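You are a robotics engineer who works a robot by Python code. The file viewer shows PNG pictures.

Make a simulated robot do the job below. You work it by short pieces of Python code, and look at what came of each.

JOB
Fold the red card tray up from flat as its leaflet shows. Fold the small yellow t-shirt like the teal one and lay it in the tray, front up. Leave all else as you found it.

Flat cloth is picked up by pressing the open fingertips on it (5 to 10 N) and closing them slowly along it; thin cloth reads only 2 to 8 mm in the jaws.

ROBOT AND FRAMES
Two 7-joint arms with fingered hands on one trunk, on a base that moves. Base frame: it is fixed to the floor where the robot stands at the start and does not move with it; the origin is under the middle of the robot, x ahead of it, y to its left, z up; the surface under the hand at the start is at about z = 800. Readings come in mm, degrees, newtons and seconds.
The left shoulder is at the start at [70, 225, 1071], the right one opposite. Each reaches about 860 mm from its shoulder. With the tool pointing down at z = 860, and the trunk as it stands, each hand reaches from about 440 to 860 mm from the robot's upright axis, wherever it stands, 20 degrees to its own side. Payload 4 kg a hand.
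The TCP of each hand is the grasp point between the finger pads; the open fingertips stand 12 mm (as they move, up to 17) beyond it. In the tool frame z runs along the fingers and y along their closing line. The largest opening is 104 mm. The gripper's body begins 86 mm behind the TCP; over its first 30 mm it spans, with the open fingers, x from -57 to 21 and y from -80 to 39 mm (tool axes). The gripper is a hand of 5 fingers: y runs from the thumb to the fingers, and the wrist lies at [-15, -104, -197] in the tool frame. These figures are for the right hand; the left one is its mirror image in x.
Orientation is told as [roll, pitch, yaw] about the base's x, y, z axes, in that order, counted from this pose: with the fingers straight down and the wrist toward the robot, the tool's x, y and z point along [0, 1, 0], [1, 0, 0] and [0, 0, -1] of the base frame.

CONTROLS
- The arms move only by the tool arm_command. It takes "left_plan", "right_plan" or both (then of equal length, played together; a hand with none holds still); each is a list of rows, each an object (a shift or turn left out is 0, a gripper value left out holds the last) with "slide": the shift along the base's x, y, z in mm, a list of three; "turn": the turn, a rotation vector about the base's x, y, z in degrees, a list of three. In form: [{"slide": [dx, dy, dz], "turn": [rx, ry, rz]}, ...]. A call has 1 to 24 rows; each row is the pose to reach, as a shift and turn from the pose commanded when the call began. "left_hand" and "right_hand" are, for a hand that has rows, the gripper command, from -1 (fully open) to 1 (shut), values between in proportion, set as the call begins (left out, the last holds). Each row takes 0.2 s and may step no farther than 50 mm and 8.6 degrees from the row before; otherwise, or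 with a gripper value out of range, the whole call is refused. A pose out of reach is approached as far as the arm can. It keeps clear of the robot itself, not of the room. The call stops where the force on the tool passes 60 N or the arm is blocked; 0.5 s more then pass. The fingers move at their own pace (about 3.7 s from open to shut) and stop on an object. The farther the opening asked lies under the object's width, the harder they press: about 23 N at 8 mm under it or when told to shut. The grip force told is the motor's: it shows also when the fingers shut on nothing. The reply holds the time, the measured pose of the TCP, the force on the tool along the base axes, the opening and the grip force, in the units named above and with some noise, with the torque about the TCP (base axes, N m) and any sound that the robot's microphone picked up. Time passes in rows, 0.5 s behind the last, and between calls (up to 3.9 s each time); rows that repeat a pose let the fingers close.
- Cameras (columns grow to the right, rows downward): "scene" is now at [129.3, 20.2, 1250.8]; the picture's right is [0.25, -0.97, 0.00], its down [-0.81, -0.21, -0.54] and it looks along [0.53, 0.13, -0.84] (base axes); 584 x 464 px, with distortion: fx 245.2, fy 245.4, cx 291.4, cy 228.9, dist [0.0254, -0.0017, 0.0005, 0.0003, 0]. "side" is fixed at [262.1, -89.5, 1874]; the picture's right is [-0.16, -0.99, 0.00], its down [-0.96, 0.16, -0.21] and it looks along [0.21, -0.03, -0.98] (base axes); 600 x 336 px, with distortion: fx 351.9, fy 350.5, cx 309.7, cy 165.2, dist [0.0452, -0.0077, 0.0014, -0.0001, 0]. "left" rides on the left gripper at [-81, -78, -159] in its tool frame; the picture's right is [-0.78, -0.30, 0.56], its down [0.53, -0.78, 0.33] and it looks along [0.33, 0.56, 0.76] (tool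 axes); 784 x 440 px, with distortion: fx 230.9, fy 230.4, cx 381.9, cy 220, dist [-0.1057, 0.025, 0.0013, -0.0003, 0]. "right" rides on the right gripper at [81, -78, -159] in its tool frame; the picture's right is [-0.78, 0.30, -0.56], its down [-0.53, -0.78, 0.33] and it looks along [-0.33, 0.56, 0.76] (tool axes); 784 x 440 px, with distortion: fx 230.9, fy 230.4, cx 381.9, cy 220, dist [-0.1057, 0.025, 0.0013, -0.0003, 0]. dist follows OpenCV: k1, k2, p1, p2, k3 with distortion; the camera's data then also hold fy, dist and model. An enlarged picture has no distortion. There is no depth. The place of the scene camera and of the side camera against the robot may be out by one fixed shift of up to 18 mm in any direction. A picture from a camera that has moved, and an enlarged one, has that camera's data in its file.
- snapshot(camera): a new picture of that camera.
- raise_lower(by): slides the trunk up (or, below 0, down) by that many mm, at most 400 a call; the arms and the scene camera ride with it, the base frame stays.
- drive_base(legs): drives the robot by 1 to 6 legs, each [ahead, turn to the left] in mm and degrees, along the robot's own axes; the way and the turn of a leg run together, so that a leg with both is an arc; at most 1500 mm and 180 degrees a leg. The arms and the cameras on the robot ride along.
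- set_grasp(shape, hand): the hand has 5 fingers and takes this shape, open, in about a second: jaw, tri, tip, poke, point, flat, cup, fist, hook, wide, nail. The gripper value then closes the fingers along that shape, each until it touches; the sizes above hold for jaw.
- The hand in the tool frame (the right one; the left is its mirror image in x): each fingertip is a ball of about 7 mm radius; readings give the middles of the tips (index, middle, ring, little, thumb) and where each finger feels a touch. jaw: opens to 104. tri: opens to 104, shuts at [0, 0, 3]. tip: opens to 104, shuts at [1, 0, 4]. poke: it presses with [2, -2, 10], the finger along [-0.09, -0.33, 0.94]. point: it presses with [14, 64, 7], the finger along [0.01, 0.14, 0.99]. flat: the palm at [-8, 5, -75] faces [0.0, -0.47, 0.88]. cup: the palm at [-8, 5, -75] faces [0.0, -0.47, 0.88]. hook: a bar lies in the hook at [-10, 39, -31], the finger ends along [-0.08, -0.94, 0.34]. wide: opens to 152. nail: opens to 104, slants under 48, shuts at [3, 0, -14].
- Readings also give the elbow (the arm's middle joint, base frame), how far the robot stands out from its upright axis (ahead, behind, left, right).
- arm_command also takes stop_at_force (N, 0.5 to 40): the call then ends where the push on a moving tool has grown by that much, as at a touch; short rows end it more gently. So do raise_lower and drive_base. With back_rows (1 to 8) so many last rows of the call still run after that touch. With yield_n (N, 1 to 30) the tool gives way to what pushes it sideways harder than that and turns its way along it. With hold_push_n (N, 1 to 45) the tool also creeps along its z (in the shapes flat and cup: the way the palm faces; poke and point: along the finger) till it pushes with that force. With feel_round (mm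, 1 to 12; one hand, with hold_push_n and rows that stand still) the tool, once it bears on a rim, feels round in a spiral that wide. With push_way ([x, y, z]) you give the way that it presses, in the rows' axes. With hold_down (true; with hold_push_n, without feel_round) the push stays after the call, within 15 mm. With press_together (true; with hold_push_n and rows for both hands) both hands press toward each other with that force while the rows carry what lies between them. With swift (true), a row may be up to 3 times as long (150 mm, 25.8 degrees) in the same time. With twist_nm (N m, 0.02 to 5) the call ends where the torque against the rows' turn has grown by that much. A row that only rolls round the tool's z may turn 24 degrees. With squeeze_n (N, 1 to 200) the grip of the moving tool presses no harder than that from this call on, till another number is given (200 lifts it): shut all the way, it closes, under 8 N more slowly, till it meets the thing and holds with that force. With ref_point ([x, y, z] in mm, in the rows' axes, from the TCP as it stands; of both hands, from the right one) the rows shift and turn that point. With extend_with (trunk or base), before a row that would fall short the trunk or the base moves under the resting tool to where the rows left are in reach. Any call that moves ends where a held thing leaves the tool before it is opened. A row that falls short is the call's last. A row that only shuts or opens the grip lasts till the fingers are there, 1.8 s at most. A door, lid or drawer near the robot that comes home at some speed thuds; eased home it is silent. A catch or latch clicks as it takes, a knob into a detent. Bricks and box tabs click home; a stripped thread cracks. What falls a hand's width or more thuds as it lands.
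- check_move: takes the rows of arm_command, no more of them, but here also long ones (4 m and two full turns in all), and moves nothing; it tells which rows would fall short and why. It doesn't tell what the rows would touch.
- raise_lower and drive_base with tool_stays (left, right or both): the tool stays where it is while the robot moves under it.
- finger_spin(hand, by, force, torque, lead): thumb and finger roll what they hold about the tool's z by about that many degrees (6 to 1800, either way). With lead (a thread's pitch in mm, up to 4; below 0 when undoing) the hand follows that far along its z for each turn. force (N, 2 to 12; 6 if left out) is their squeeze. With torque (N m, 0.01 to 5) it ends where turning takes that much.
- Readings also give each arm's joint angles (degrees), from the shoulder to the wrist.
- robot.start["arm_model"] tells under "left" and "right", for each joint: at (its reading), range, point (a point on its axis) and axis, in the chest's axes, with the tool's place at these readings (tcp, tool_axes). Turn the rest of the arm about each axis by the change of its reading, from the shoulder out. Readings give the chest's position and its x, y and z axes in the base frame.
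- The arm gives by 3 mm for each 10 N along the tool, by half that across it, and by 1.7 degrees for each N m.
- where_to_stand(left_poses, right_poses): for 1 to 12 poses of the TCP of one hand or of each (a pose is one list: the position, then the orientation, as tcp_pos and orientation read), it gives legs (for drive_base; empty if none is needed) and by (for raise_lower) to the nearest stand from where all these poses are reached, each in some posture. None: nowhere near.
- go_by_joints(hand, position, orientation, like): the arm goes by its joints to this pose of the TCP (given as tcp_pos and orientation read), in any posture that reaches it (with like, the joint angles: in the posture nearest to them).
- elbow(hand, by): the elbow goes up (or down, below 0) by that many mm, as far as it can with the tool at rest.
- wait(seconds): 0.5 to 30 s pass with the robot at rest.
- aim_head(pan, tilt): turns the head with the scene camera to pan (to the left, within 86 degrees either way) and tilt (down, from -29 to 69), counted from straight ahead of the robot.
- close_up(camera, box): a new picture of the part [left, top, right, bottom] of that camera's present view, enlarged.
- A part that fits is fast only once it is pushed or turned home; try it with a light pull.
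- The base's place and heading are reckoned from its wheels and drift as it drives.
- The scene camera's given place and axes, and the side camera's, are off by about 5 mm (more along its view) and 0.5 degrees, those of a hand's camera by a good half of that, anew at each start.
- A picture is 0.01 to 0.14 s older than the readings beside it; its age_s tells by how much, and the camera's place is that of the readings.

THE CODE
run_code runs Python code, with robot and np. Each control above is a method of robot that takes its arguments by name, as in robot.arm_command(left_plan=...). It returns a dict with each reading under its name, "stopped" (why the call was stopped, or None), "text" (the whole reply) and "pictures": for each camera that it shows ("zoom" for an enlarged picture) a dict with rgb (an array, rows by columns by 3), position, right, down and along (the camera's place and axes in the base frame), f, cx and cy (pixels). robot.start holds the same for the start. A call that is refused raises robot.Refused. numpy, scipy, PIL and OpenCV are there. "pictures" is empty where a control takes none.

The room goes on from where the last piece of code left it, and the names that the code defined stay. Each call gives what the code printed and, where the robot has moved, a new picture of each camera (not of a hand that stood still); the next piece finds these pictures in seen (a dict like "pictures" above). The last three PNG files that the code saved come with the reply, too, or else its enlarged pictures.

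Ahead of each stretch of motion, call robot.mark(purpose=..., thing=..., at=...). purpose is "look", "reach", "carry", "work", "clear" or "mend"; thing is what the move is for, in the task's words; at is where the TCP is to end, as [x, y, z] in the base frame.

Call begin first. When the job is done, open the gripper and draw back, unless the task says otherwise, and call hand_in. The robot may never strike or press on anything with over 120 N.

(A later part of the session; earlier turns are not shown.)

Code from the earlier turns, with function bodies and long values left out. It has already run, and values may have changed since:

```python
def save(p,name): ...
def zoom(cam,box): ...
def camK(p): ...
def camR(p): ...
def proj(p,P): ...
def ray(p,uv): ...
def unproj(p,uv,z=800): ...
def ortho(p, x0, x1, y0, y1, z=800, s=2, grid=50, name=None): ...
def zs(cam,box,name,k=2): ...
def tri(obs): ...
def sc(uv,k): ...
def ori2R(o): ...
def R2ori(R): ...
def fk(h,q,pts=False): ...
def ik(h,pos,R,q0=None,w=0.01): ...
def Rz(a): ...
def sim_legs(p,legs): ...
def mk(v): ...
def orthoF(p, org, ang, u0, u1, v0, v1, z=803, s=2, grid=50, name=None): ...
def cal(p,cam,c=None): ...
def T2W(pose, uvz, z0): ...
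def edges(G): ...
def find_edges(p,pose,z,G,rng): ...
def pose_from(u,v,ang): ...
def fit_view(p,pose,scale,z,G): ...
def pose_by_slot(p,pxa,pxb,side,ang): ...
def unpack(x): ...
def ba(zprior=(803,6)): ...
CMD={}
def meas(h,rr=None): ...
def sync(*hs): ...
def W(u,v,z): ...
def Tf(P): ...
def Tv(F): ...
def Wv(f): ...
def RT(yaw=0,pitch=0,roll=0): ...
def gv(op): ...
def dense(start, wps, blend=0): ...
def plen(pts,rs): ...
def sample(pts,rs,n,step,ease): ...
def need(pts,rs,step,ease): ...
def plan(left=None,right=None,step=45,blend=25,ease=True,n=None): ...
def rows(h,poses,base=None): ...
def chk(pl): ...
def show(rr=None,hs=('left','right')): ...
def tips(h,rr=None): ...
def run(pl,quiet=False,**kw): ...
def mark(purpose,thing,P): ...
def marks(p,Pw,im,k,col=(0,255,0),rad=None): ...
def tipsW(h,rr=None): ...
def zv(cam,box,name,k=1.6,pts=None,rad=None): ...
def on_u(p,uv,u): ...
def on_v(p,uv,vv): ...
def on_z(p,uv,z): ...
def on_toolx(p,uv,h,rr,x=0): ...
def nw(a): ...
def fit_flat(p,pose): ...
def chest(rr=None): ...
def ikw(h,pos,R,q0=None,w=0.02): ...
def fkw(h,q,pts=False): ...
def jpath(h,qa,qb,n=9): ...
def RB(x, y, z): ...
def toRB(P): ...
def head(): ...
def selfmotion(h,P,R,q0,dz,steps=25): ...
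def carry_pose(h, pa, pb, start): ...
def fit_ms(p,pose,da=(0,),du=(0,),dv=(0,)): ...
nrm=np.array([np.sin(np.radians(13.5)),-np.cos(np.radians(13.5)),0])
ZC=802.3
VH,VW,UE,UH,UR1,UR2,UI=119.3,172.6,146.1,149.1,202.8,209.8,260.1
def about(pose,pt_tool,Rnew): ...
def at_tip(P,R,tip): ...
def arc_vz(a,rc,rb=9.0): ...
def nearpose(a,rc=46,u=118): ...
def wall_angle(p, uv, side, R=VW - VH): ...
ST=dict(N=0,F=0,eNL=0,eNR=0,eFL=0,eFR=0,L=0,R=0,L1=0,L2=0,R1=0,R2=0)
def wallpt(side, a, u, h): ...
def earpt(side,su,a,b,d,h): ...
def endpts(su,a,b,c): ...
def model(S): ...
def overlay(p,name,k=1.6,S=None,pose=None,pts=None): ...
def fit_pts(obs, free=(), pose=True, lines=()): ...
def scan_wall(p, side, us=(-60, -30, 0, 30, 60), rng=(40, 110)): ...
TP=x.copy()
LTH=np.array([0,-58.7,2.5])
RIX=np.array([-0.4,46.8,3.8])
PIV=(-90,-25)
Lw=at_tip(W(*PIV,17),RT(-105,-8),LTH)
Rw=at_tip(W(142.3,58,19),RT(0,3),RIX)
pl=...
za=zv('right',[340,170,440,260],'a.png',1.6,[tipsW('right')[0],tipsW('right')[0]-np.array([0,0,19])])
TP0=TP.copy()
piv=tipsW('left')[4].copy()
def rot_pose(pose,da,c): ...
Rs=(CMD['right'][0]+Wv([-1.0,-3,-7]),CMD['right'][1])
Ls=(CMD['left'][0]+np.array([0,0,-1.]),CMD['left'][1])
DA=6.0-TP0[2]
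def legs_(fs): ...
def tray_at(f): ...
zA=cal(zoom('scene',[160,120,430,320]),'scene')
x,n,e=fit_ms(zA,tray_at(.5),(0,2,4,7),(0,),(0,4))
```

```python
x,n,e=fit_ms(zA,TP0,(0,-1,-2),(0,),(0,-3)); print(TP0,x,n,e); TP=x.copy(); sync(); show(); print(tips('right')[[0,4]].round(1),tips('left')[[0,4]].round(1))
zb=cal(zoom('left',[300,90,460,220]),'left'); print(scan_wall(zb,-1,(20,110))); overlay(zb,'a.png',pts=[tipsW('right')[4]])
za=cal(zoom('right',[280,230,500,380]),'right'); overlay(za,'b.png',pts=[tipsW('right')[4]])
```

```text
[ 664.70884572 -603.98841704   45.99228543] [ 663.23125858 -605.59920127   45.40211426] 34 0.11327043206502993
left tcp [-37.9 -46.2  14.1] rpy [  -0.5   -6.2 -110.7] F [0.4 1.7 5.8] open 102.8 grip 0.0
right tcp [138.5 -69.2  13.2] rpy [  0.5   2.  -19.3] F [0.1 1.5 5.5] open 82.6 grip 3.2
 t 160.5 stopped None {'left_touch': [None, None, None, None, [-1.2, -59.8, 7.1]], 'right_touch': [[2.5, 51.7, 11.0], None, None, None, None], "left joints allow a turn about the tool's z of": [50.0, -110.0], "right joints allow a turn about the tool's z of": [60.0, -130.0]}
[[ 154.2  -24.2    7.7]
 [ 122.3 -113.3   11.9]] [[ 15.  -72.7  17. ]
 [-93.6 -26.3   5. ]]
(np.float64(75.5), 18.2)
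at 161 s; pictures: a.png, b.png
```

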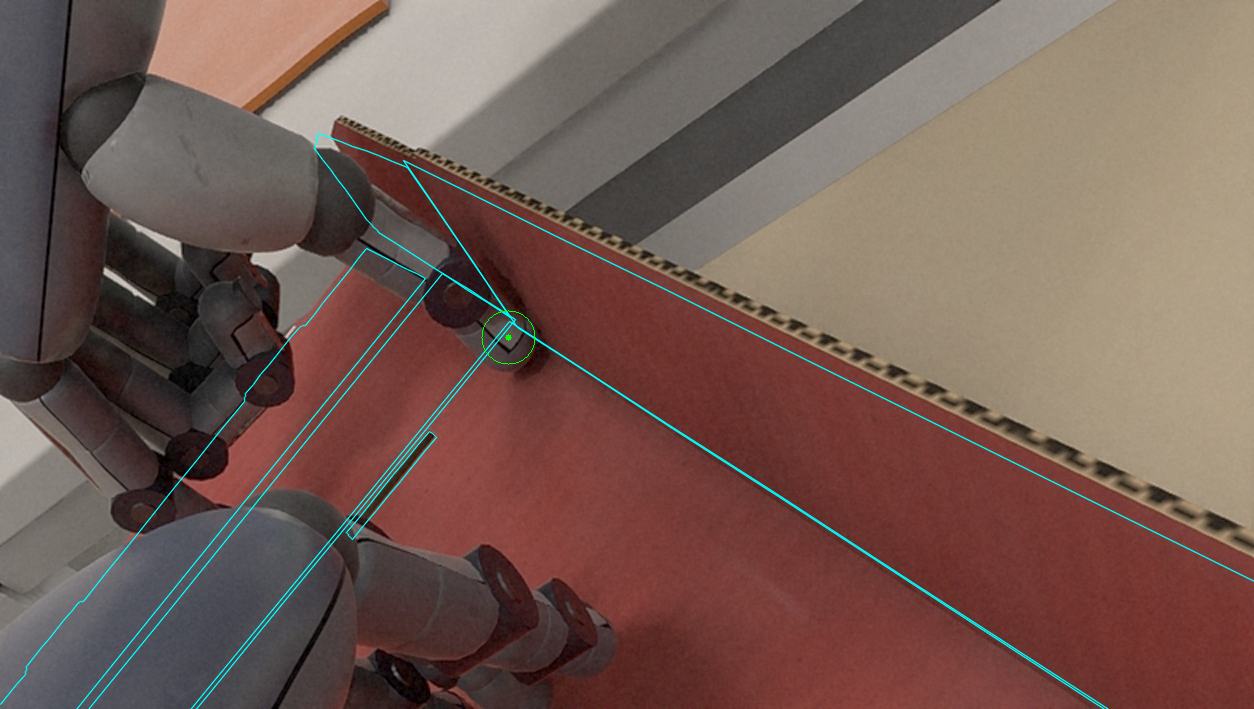

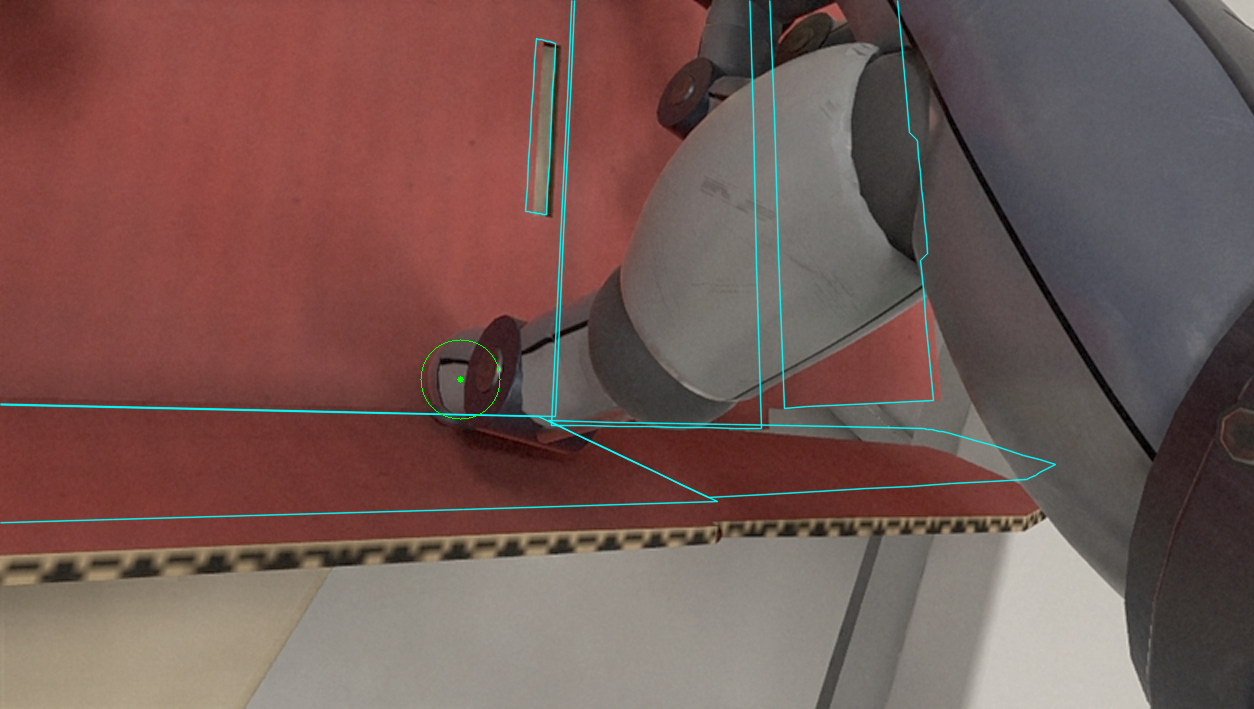

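```python
TP0=TP.copy(); DA=6.0-TP0[2]; piv=tipsW('left')[4].copy(); piv[2]=0
RTH=np.array([0,-47.3,3.0]); th0=W(122,-113.5,11)
CMD['right']=(CMD['right'][0]+np.array([0,0,-2.5]),CMD['right'][1])
def rp_(f):
    P=Rz(DA*f)@(th0-piv)+piv; return at_tip(P,ori2R([0,-4,TP0[2]-19-15*f]),RTH)
fs=[0,.04,.12,.22,.33,.44,.55,.66,.77,.87,.95,1.0]
c=chk({'right':[rp_(f) for f in fs]})
if 'every row is in reach' in c['text']:
    mark('carry','red card tray: turn it so the far wall overhangs',rp_(1)[0])
    r=run({'right':[rp_(f) for f in fs]}); print(r['right_joint angles'],r['right_elbow'])
    zA=cal(zoom('scene',[160,120,430,320]),'scene'); x,n,e=fit_ms(zA,tray_at(1),(0,2,4),(-4,0,4),(-4,0,4)); print(tray_at(1),x,n,e)
    overlay(zA,'a.png',2,pose=x)
```

```text
check: every row is in reach
right fingertips at the last pose, as now bent (base frame): [[606.0, -765.0, 816.0], [555.0, -784.0, 864.0], [554.0, -799.0, 872.0], [554.0, -811.0, 879.0], [513.0, -783.0, 812.0]]
left tcp [-37.9 -45.9  14.9] rpy [  -0.6   -5.7 -110.6] F [-1.7  0.9 -0.9] open 97.8 grip 0.2
right tcp [137.8 -70.6  14.8] rpy [ -0.3  -2.6 -19.3] F [0.9 1.7 0.3] open 82.0 grip 0.1
 t 161.9 stopped stopped in row 2 (right hand): the held thing left the tool; the commanded pose is now the measured one {'left_touch': [None, None, None, None, [-0.6, -57.3, 8.9]], 'right_touch': [None, None, None, None, [-5.3, -55.4, 10.1]], "right joints allow a turn about the tool's z of": [60.0, -180.0], 'stopped in row 2 (right hand)': 'the held thing left the tool; the commanded pose is now the measured one'}
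[36.8, 46.3, -26.8, 104.6, 40.5, -78.8, 27.0] [439.0, -1042.0, 894.0]
[ 614.04759033 -648.91893528    6.        ] [ 702.73054654 -647.1617372    -4.42326578] 7 0.22530485087611662
at 162 s; pictures: scene, right, left, side, a.png
```

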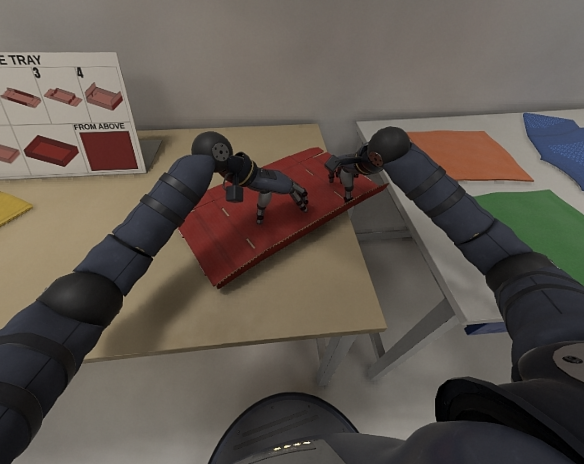

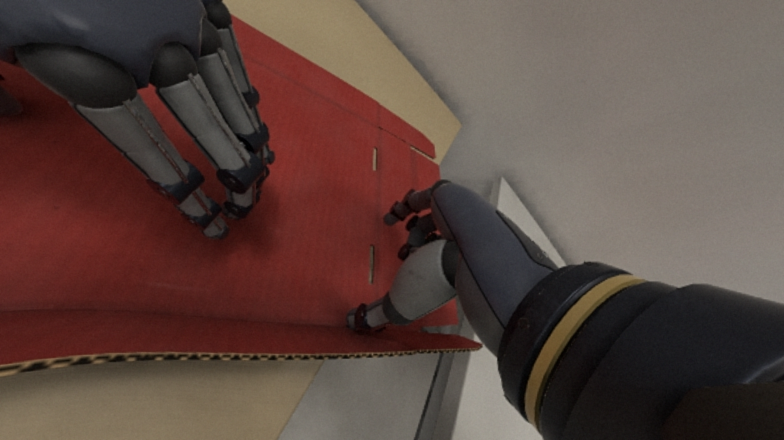

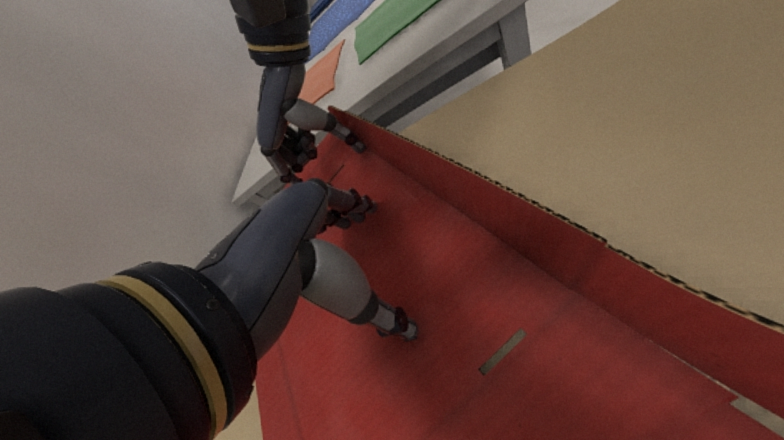

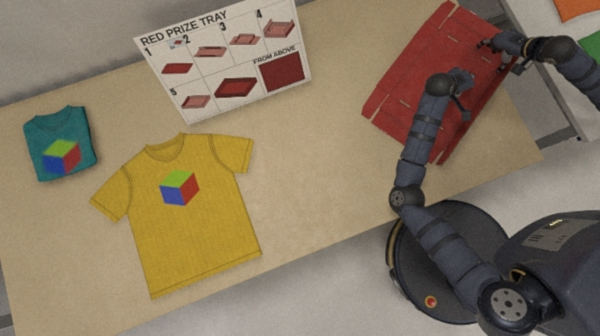

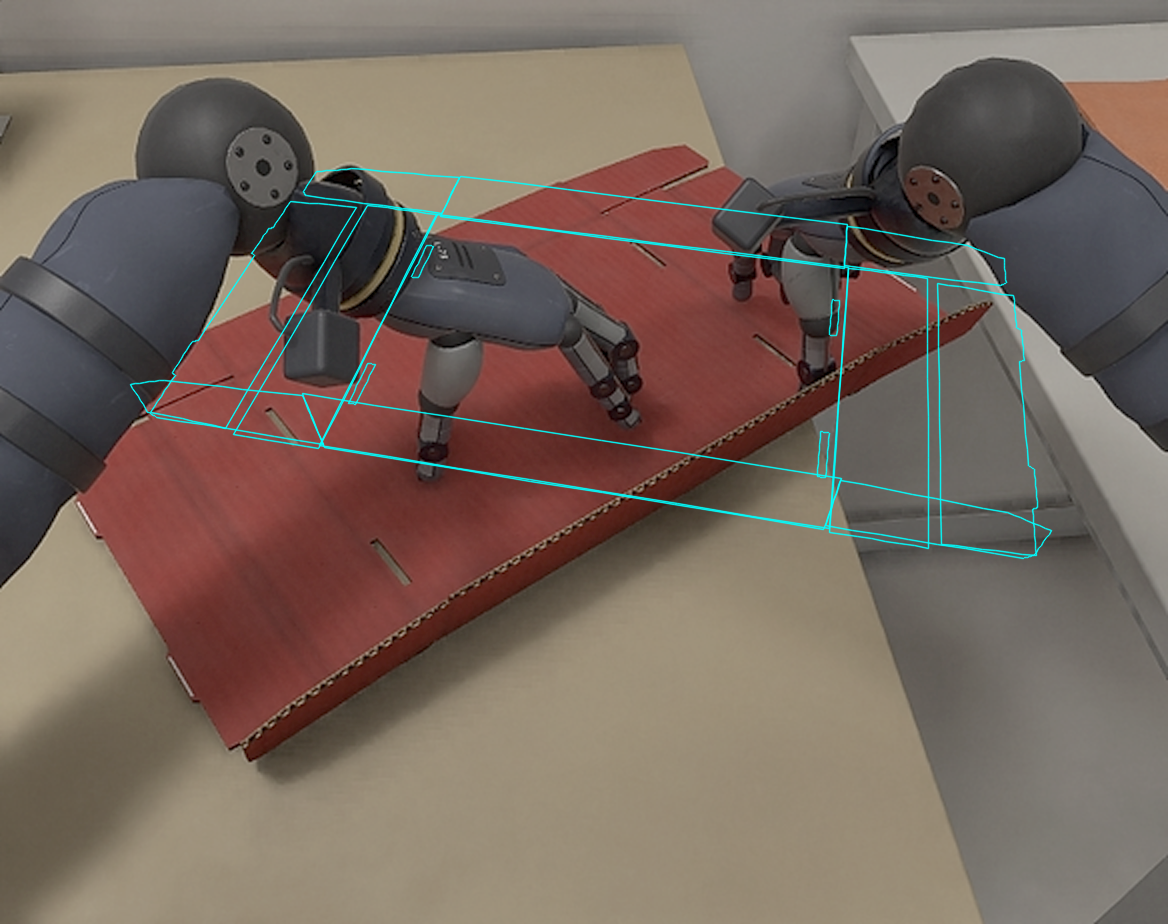

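```python
sync()
o=R2ori(CMD['left'][1]); Lp=about(CMD['left'],[0,-56,9],ori2R([o[0],o[1]+2.5,o[2]]))
r=run({'left':[Lp]*3},hold_push_n=4,push_way=[0,0,-1],hold_down=True)
fs=[.03,.1,.2,.31,.43,.55,.66,.77,.87,.95,1.0]
r=run({'right':[rp_(f) for f in fs]}); print(r['right_joint angles'],r['right_elbow'])
zA=cal(zoom('scene',[160,120,430,320]),'scene'); x,n,e=fit_ms(zA,tray_at(1),(0,2,4),(-4,0,4),(-4,0,4)); print(tray_at(1),x,n,e)
overlay(zA,'a.png',2,pose=x)
```

```text
left tcp [-37.  -46.4  11.7] rpy [  -0.5   -3.2 -110.5] F [-2.   1.9  3.3] open 97.1 grip 0.2
right tcp [137.8 -71.   15. ] rpy [ -0.3  -2.7 -19.3] F [0.9 0.8 0.3] open 81.2 grip 0.1
 t 163.1 stopped None {'left_mean force': [0.12, 2.02, 3.7], 'left_still pressing with': 4, 'left_touch': [None, None, None, None, [-1.8, -62.1, 8.5]], 'right_mean force': [1.29, -0.13, 0.24], "left joints allow a turn about the tool's z of": [50.0, -110.0]}
left tcp [-37.  -46.6  12.1] rpy [  -0.5   -3.1 -110.4] F [-1.9  0.4  3.8] open 94.3 grip 0.0
right tcp [  44.2 -191.4   18. ] rpy [  0.3  -4.1 -33.8] F [2.1 0.9 0.8] open 81.7 grip 0.0
 t 166.1 stopped None {'left_still pressing with': 4, 'left_touch': [None, None, None, None, [-2.9, -63.7, 8.8]], 'right_touch': [None, None, None, None, [3.4, -54.9, 10.7]], "right joints allow a turn about the tool's z of": [20.0, -250.0]}
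[19.8, 50.9, -23.7, 138.7, 26.5, -97.9, 57.5] [387.0, -1085.0, 876.0]
[ 614.04759033 -648.91893528    6.        ] [ 608.35015969 -653.75869866    8.60994422] 49 0.3329859103590668
at 167 s; pictures: scene, right, side, a.png
```

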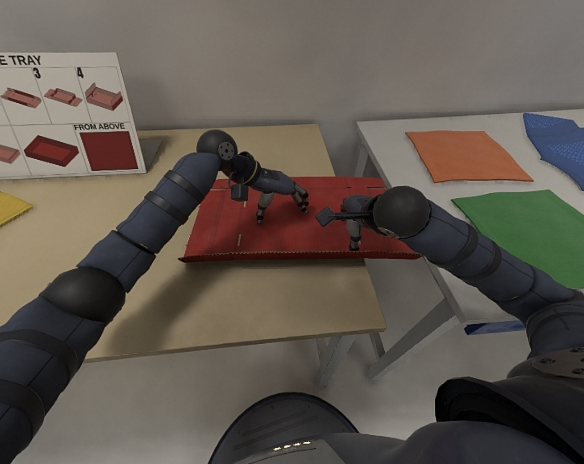

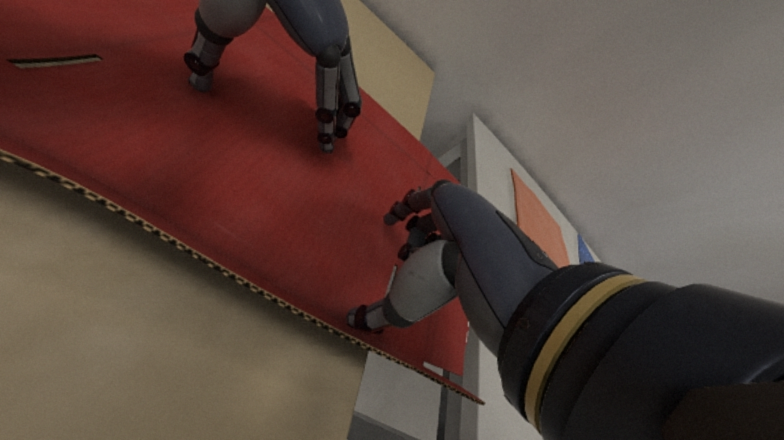

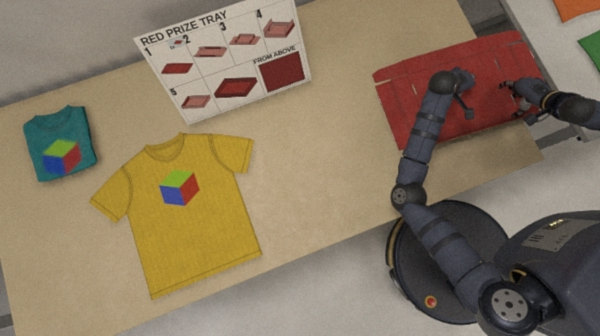

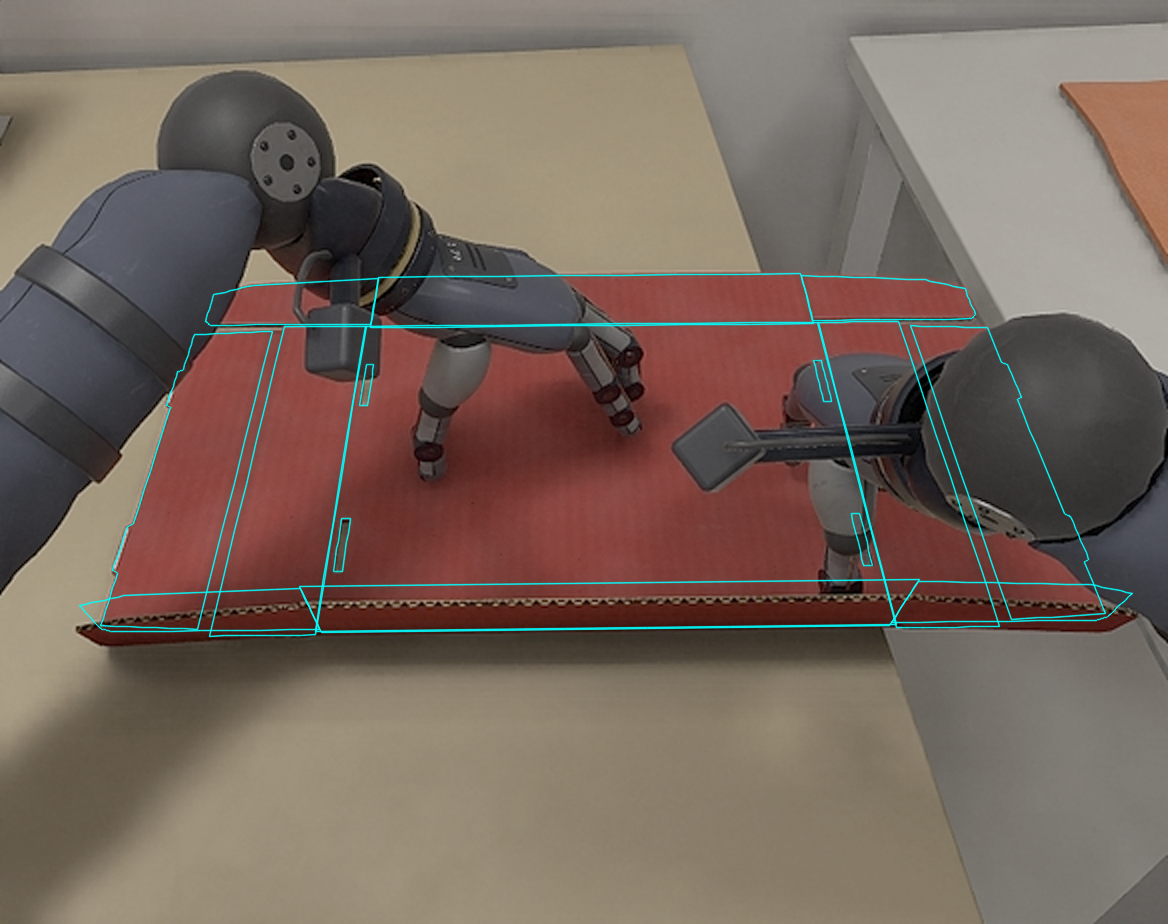

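```python
TP=x.copy(); sync(); show(); print(tips('left').round(0))
print('overhang',W(UE,VW,0)@nrm-909)
o=R2ori(CMD['left'][1]); Lp=about(CMD['left'],[0,-56,9],ori2R([o[0],o[1]+2,o[2]-5]))
IX60=np.array([-1.5,37.0,-3.5])
Rr=RT(0,16)
e0=at_tip(W(134,190,28),Rr,IX60); e1=at_tip(W(134,186,-9),Rr,IX60)
pl=plan(right=[(CMD['right'][0]+Wv([0,22,30]),RT(3,0)),(W(130,90,45),RT(0,12)),e0,e1],step=42,blend=14); c=chk(pl)
if 'every row is in reach' in c['text']:
    mark('work','red card tray: hold the base down',Lp[0])
    r=run({'left':[Lp]*5},hold_push_n=23,push_way=[0,0,-1],hold_down=True,quiet=True)
    mark('reach','red card tray: far long wall',e0[0])
    pl=plan(right=[(CMD['right'][0]+Wv([0,22,30]),RT(3,0)),(W(130,90,45),RT(0,12)),e0,at_tip(W(134,188,14),Rr,IX60)],step=42,blend=14)
    r=run(pl,right_hand=gv(60)); print(tips('right')[[0,4]].round(1),r['right_fingertips'][0],r['right_joint angles'],r['right_elbow'])
    zA=cal(zoom('scene',[160,120,430,320]),'scene'); x,n,e=fit_ms(zA,TP); print(Tf([x[0],x[1],ZC]),x[2]-TP[2],n,e); TP=x.copy(); print(scan_wall(zA,-1))
    za=cal(zoom('right',[300,130,460,330]),'right'); overlay(za,'a.png',pts=[tipsW('right')[0]]); overlay(zA,'b.png',2,pts=[tipsW('right')[0]])
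```

```text
left tcp [-41.1   1.9  12.1] rpy [ -0.5  -3.1 -73.6] F [-1.7 -0.8  3.8] open 94.3 grip 0.0
right tcp [110.6 -65.3  18. ] rpy [ 0.3 -4.1  3. ] F [1.1 2.  0.8] open 81.7 grip 0.0
 t 166.1 stopped None {'left_still pressing with': 4, 'left_touch': [None, None, None, None, [-2.9, -63.7, 8.8]], 'right_touch': [None, None, None, None, [3.4, -54.9, 10.7]], "right joints allow a turn about the tool's z of": [20.0, -250.0]}
[[ 17.  13.  12.]
 [ 12.  29.  12.]
 [  8.  46.  15.]
 [  0.  58.  34.]
 [-96. -14.   8.]]
overhang 28.993143486795475
check: every row is in reach
right fingertips at the last pose, as now bent (base frame): [[820.0, -755.0, 782.0], [786.0, -769.0, 846.0], [788.0, -785.0, 854.0], [791.0, -796.0, 861.0], [728.0, -769.0, 810.0]]
left tcp [-38.6  -2.1   9.9] rpy [  0.2  -1.5 -78.2] F [-2.4  0.1 21.2] open 94.0 grip 0.0
right tcp [132.1 151.9  19.4] rpy [-0.6 15.8 -0.1] F [ 0.6  0.  -0.7] open 60.4 grip 0.1
 t 173.8 stopped None {'left_still pressing with': 23, 'left_touch': [None, [9.0, 63.5, 10.7], None, None, [-3.8, -64.0, 7.4]], "right joints allow a turn about the tool's z of": [80.0, -70.0]}
[[131.9 189.   13.9]
 [132.1 117.6  35.7]] [0.2, 37.2, -4.8] [57.0, 32.9, -31.1, 70.9, 37.4, -94.3, 26.8] [498.0, -949.0, 931.0]
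[ 0.0462701  -0.36093806  0.        ] 0.017188919360696886 43 0.34787887823114244
(np.float64(69.5), 19.1)
at 175 s; pictures: scene, right, left, side, a.png, b.png
```

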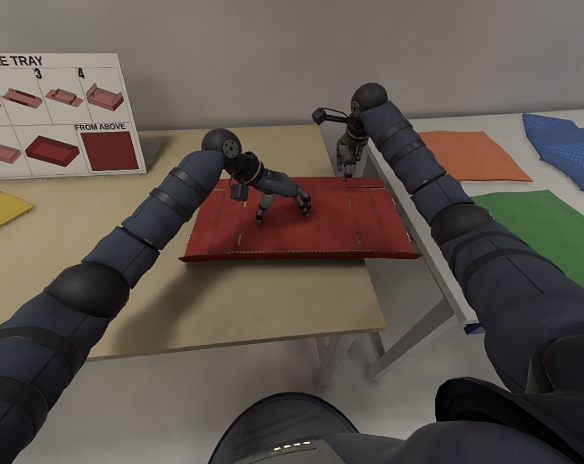

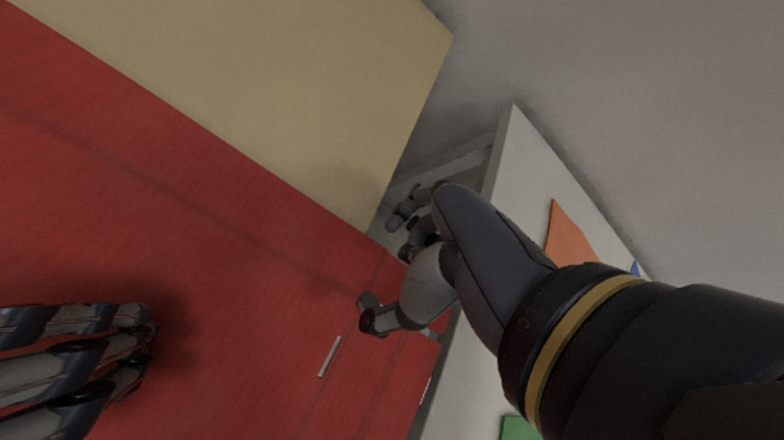

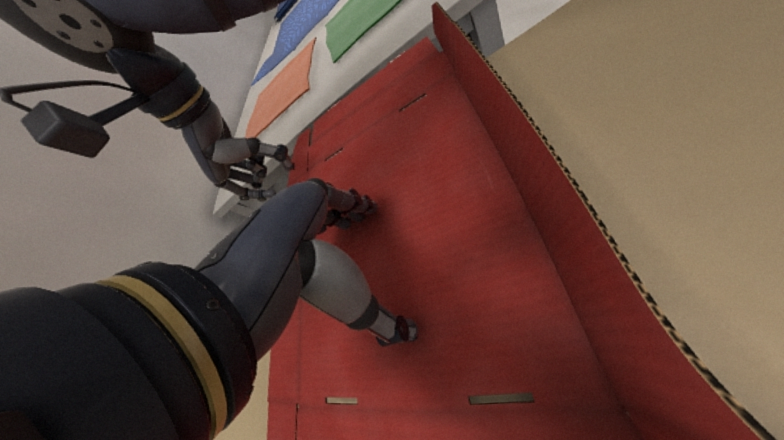

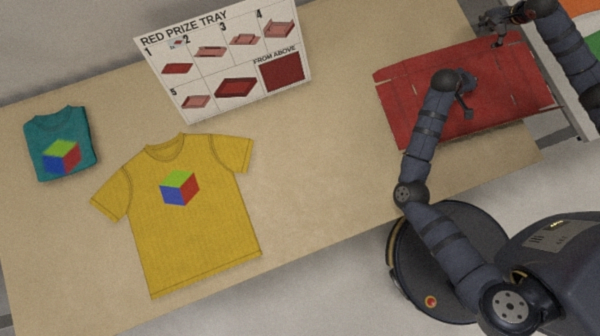

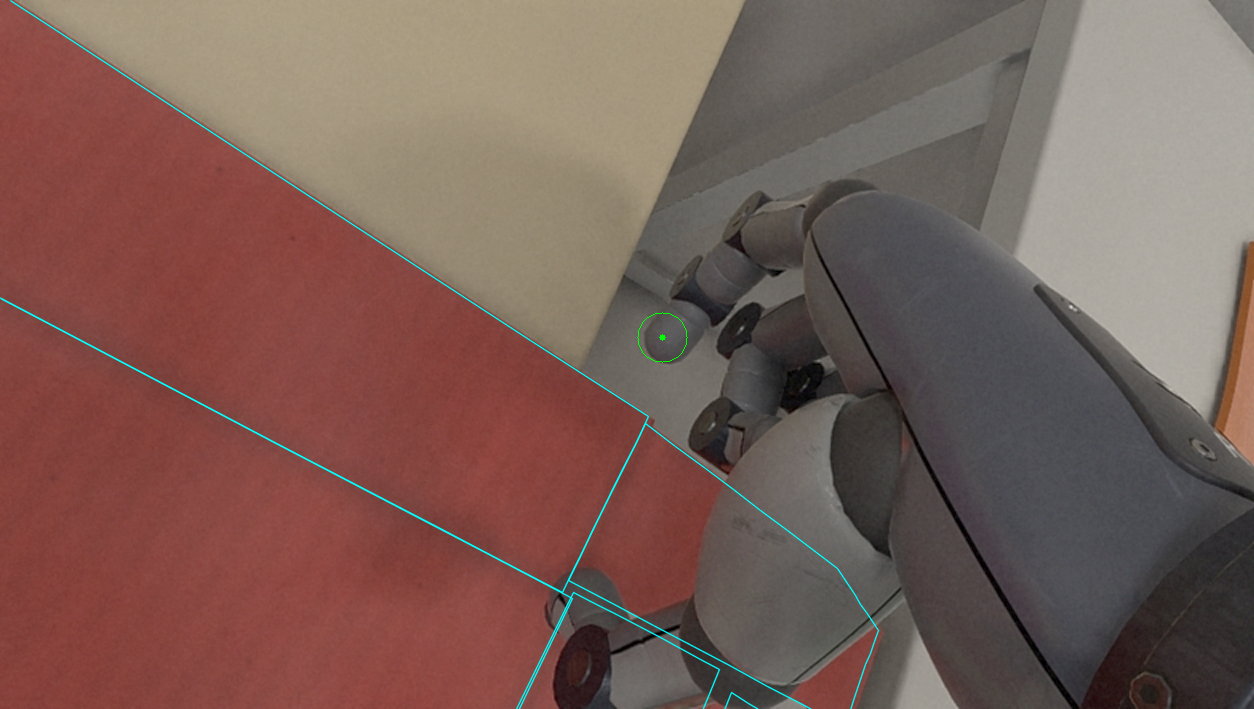

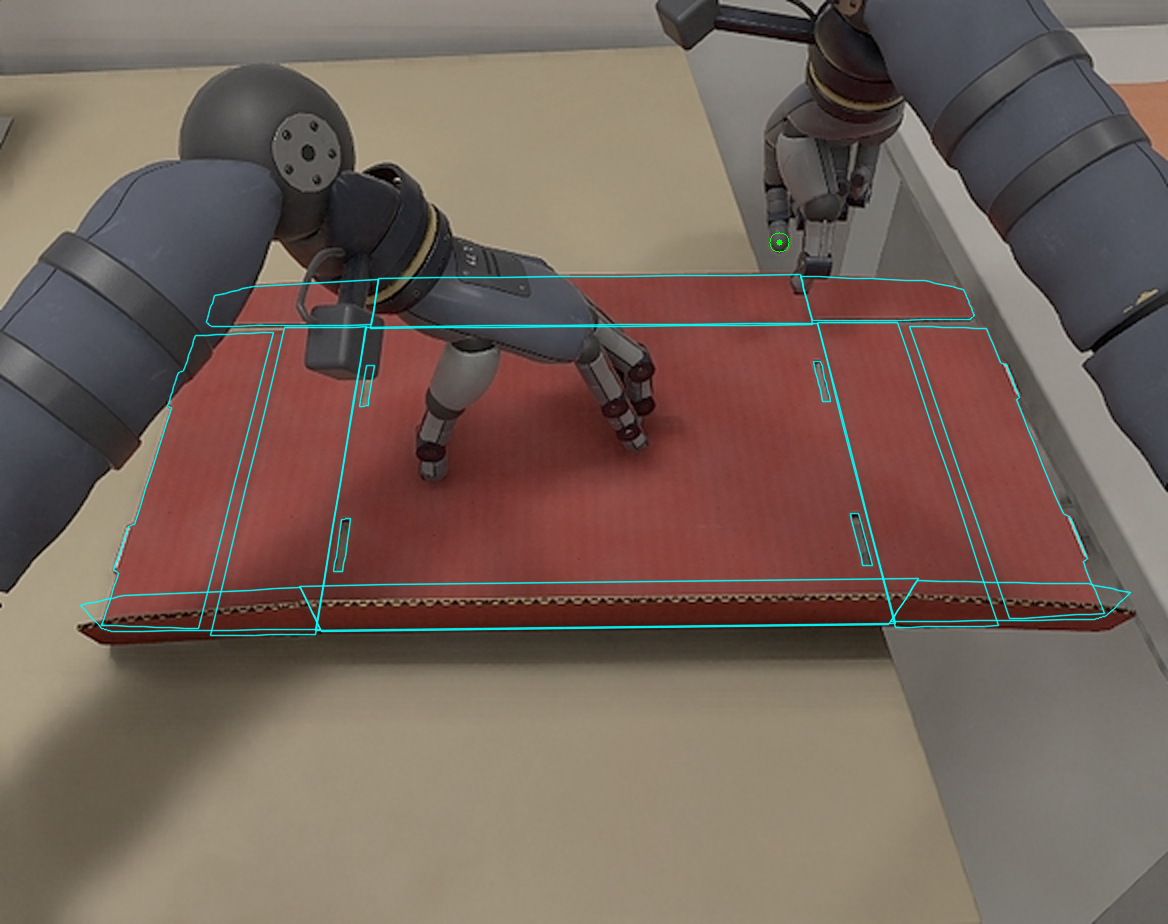

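```python
print('table edge',on_z(za,sc((582,370),1.6),-2.3).round(1),on_z(za,sc((660,195),1.6),-2.3).round(1))
sync('right'); IX60=np.array([-0.5,37.2,-4.3]); ST['N']=69.5
def farpose(a,rc=46,u=137):
    d,z=arc_vz(a,rc,8.3); return at_tip(W(u,VH+d,z),RT(0,float(np.interp(a,[0,90],[17,10]))),IX60)
mark('work','red card tray: far long wall',farpose(150)[0])
seq=[at_tip(W(137,187,2),RT(0,17),IX60),at_tip(W(137,185,-8),RT(0,17),IX60),at_tip(W(137,179,-10),RT(0,17),IX60),at_tip(W(137,173,-9.5),RT(0,17),IX60)]+[farpose(a,rc) for a,rc in ((4,51),(11,50),(19,49),(27,48))]
r=run({'right':seq}); print(tips('right')[0].round(1))
ok=r.get('right_touch') and r['right_touch'][0] is not None and -13<r['right_force'][2]<-3 and not r['stopped']
if ok:
    r=run({'right':[farpose(a,rc,u) for a,rc,u in ((35,47,137),(47,46,135),(60,45,133),(74,44,131),(88,43,129),(102,43,127),(116,43,125),(128,43,125),(138,43,125))]}); print(tips('right')[0].round(1))
za=cal(zoom('right',[230,100,480,330]),'right'); overlay(za,'a.png',S=dict(ST,F=130),pts=[tipsW('right')[0]])
zb=cal(zoom('left',[230,100,380,230]),'left'); overlay(zb,'b.png',S=dict(ST,F=130),pts=[tipsW('right')[0]])
```

```text
table edge [121.9 173.7  -2.3] [117.5 232.7  -2.3]
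left tcp [-37.4  -1.4   9.9] rpy [ -0.1  -1.8 -78.4] F [-1.2 -2.1 24.6] open 94.4 grip 0.0
right tcp [137.  129.   15.8] rpy [ 0.3 15.5  0.1] F [-0.4  3.3 -8.9] open 60.6 grip 0.0
 t 178.4 stopped None {'left_still pressing with': 23, 'left_touch': [None, [9.4, 61.9, 10.5], None, None, [-4.5, -64.9, 6.6]], 'right_touch': [[-0.5, 37.2, -8.4], None, None, None, None], "right joints allow a turn about the tool's z of": [100.0, -90.0]}
[138.3 169.3  10.7]
left tcp [-37.3  -2.8  10. ] rpy [ -0.2  -1.8 -78.9] F [-1.4 -4.  22.4] open 94.6 grip 0.0
right tcp [125.9  57.7  39.9] rpy [ 0.5  9.4 -0.3] F [2.6 7.  1.6] open 60.2 grip 0.1
 t 181.0 stopped None {'left_still pressing with': 23, 'left_touch': [None, [9.2, 62.0, 11.6], None, None, [-3.8, -65.3, 6.8]], 'right_touch': [[2.9, 36.2, 3.2], None, None, None, None], "right joints allow a turn about the tool's z of": [140.0, -140.0]}
[126.1  94.2  38.9]
at 183 s; pictures: scene, right, side, a.png, b.png
```

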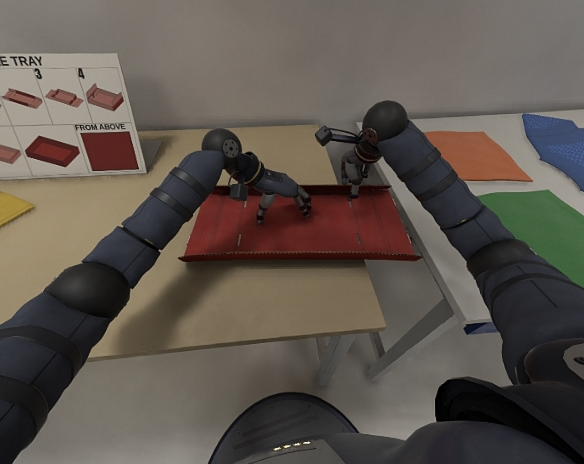

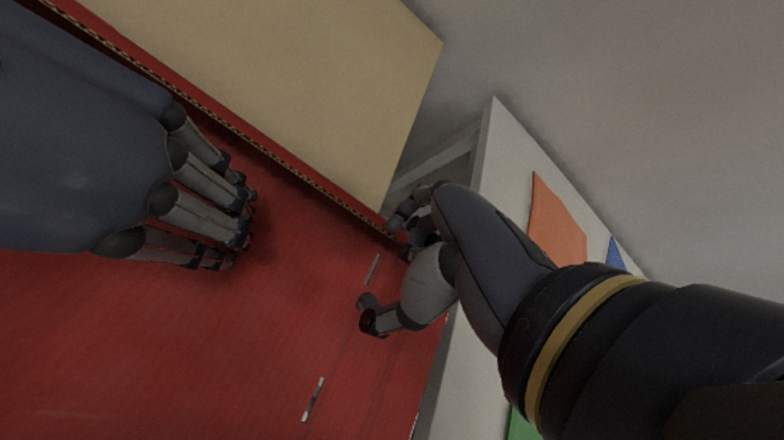

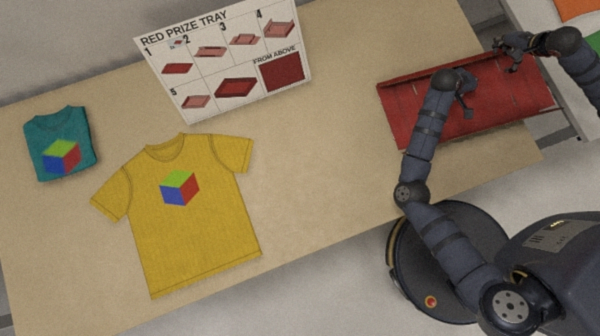

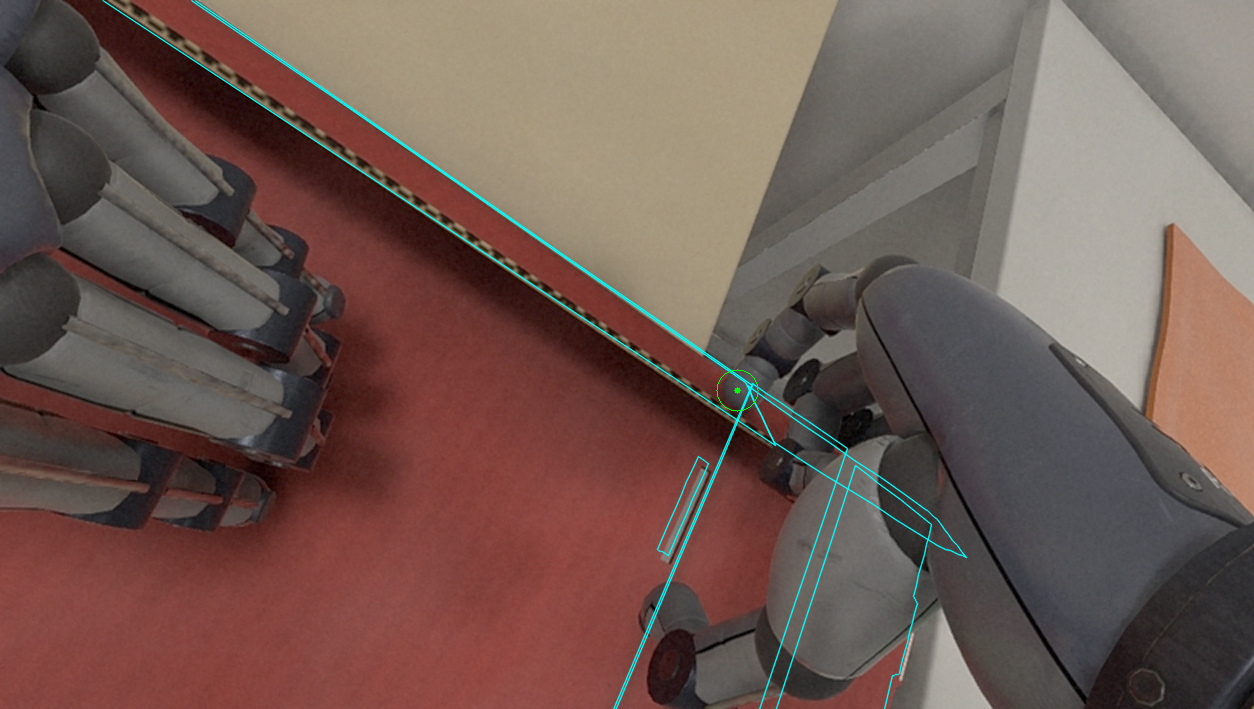

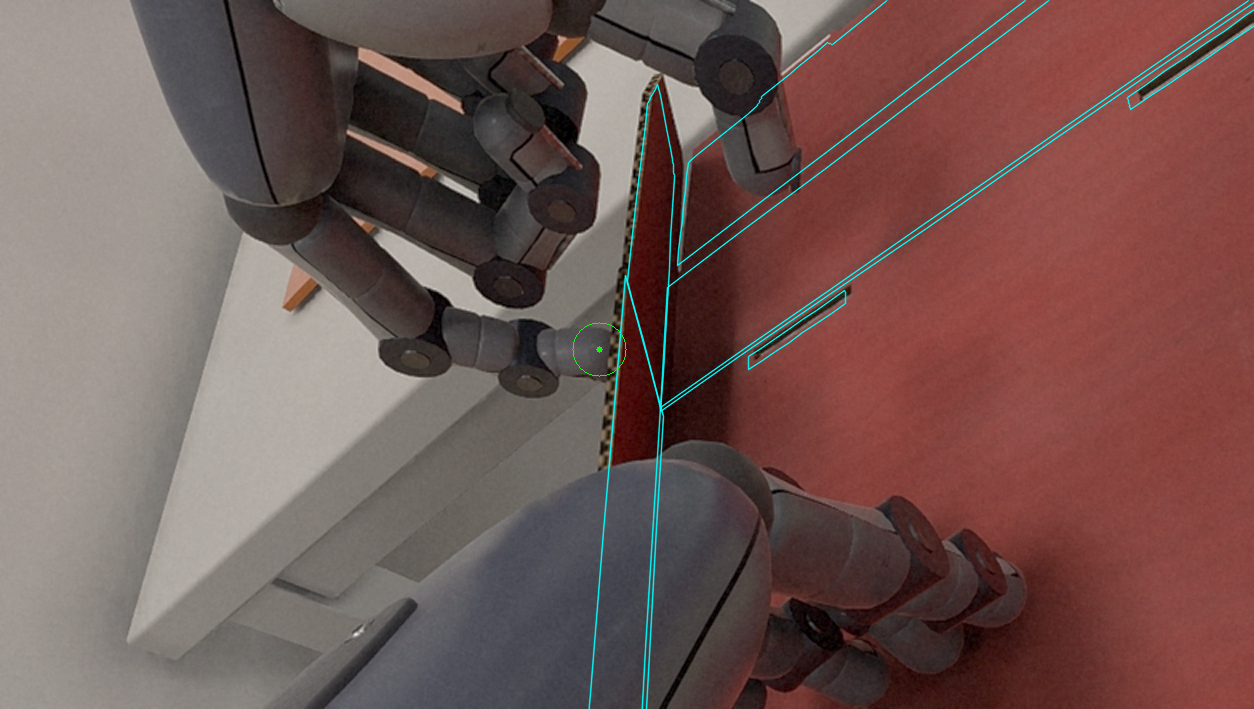

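```python
r=run({'right':[farpose(a,44,123) for a in (146,154,162,169)]},stop_at_force=14)
zb=cal(zoom('left',[230,100,380,230]),'left'); print(scan_wall(zb,1,(70,140),(120,175)))
if r['stopped']: CMD['right']=meas('right')
r=run({'right':[farpose(a,44,123) for a in (148,130,110,90,72,62)]})
zA=cal(zoom('scene',[160,120,430,320]),'scene'); x,n,e=fit_ms(zA,TP); print(Tf([x[0],x[1],ZC]),x[2]-TP[2],n,e); TP=x.copy(); sync('right')
za=cal(zoom('right',[130,50,480,330]),'right'); print('far',scan_wall(za,1,(20,100)),scan_wall(zA,1,(40,100)),'near',scan_wall(zA,-1))
overlay(zb,'a.png',S=dict(ST,F=150)); overlay(zA,'b.png',2,S=dict(ST,F=80))
```

```text
left tcp [-37.8  -2.5   9.8] rpy [ -0.1  -1.8 -78.8] F [-1.9 -4.  24.4] open 94.0 grip 0.1
right tcp [124.1  50.7  37.2] rpy [ 0.9  7.1 -0.6] F [0.3 6.  3.5] open 60.5 grip 0.1
 t 186.5 stopped stopped in row 4 (right hand): the force on the tool changed by as much as was asked; the commanded pose now lies on the row's line, as far along as the tool got {'left_still pressing with': 23, 'left_touch': [None, [10.5, 61.7, 10.7], None, None, [-3.9, -64.5, 7.3]], 'right_touch': [[3.0, 36.0, 4.5], None, None, None, None], "right joints allow a turn about the tool's z of": [140.0, -190.0], 'stopped in row 4 (right hand)': "the force on the tool changed by as much as was asked; the commanded pose now lies on the row's line, as far along as the tool got"}
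(np.float64(137.5), 8.4)
left tcp [-37.4  -3.    9.9] rpy [  0.   -1.8 -78.7] F [-1.  -2.3 23.9] open 94.0 grip 0.0
right tcp [121.7 107.2  34. ] rpy [-0.1 13.   0.3] F [-0.2  0.5 -0.8] open 60.0 grip 0.2
 t 189.2 stopped None {'left_still pressing with': 23, 'left_touch': [None, [10.3, 62.2, 11.7], None, None, [-4.4, -65.8, 6.4]], "right joints allow a turn about the tool's z of": [110.0, -110.0]}
[ -0.4570639  -70.96447017   0.        ] -0.7677989657615809 35 0.24569844855232148
far (np.float64(108.5), 2.1) (np.float64(102.0), 0.5) near (np.float64(106.5), 0.7)
at 191 s; pictures: scene, right, side, a.png, b.png
```

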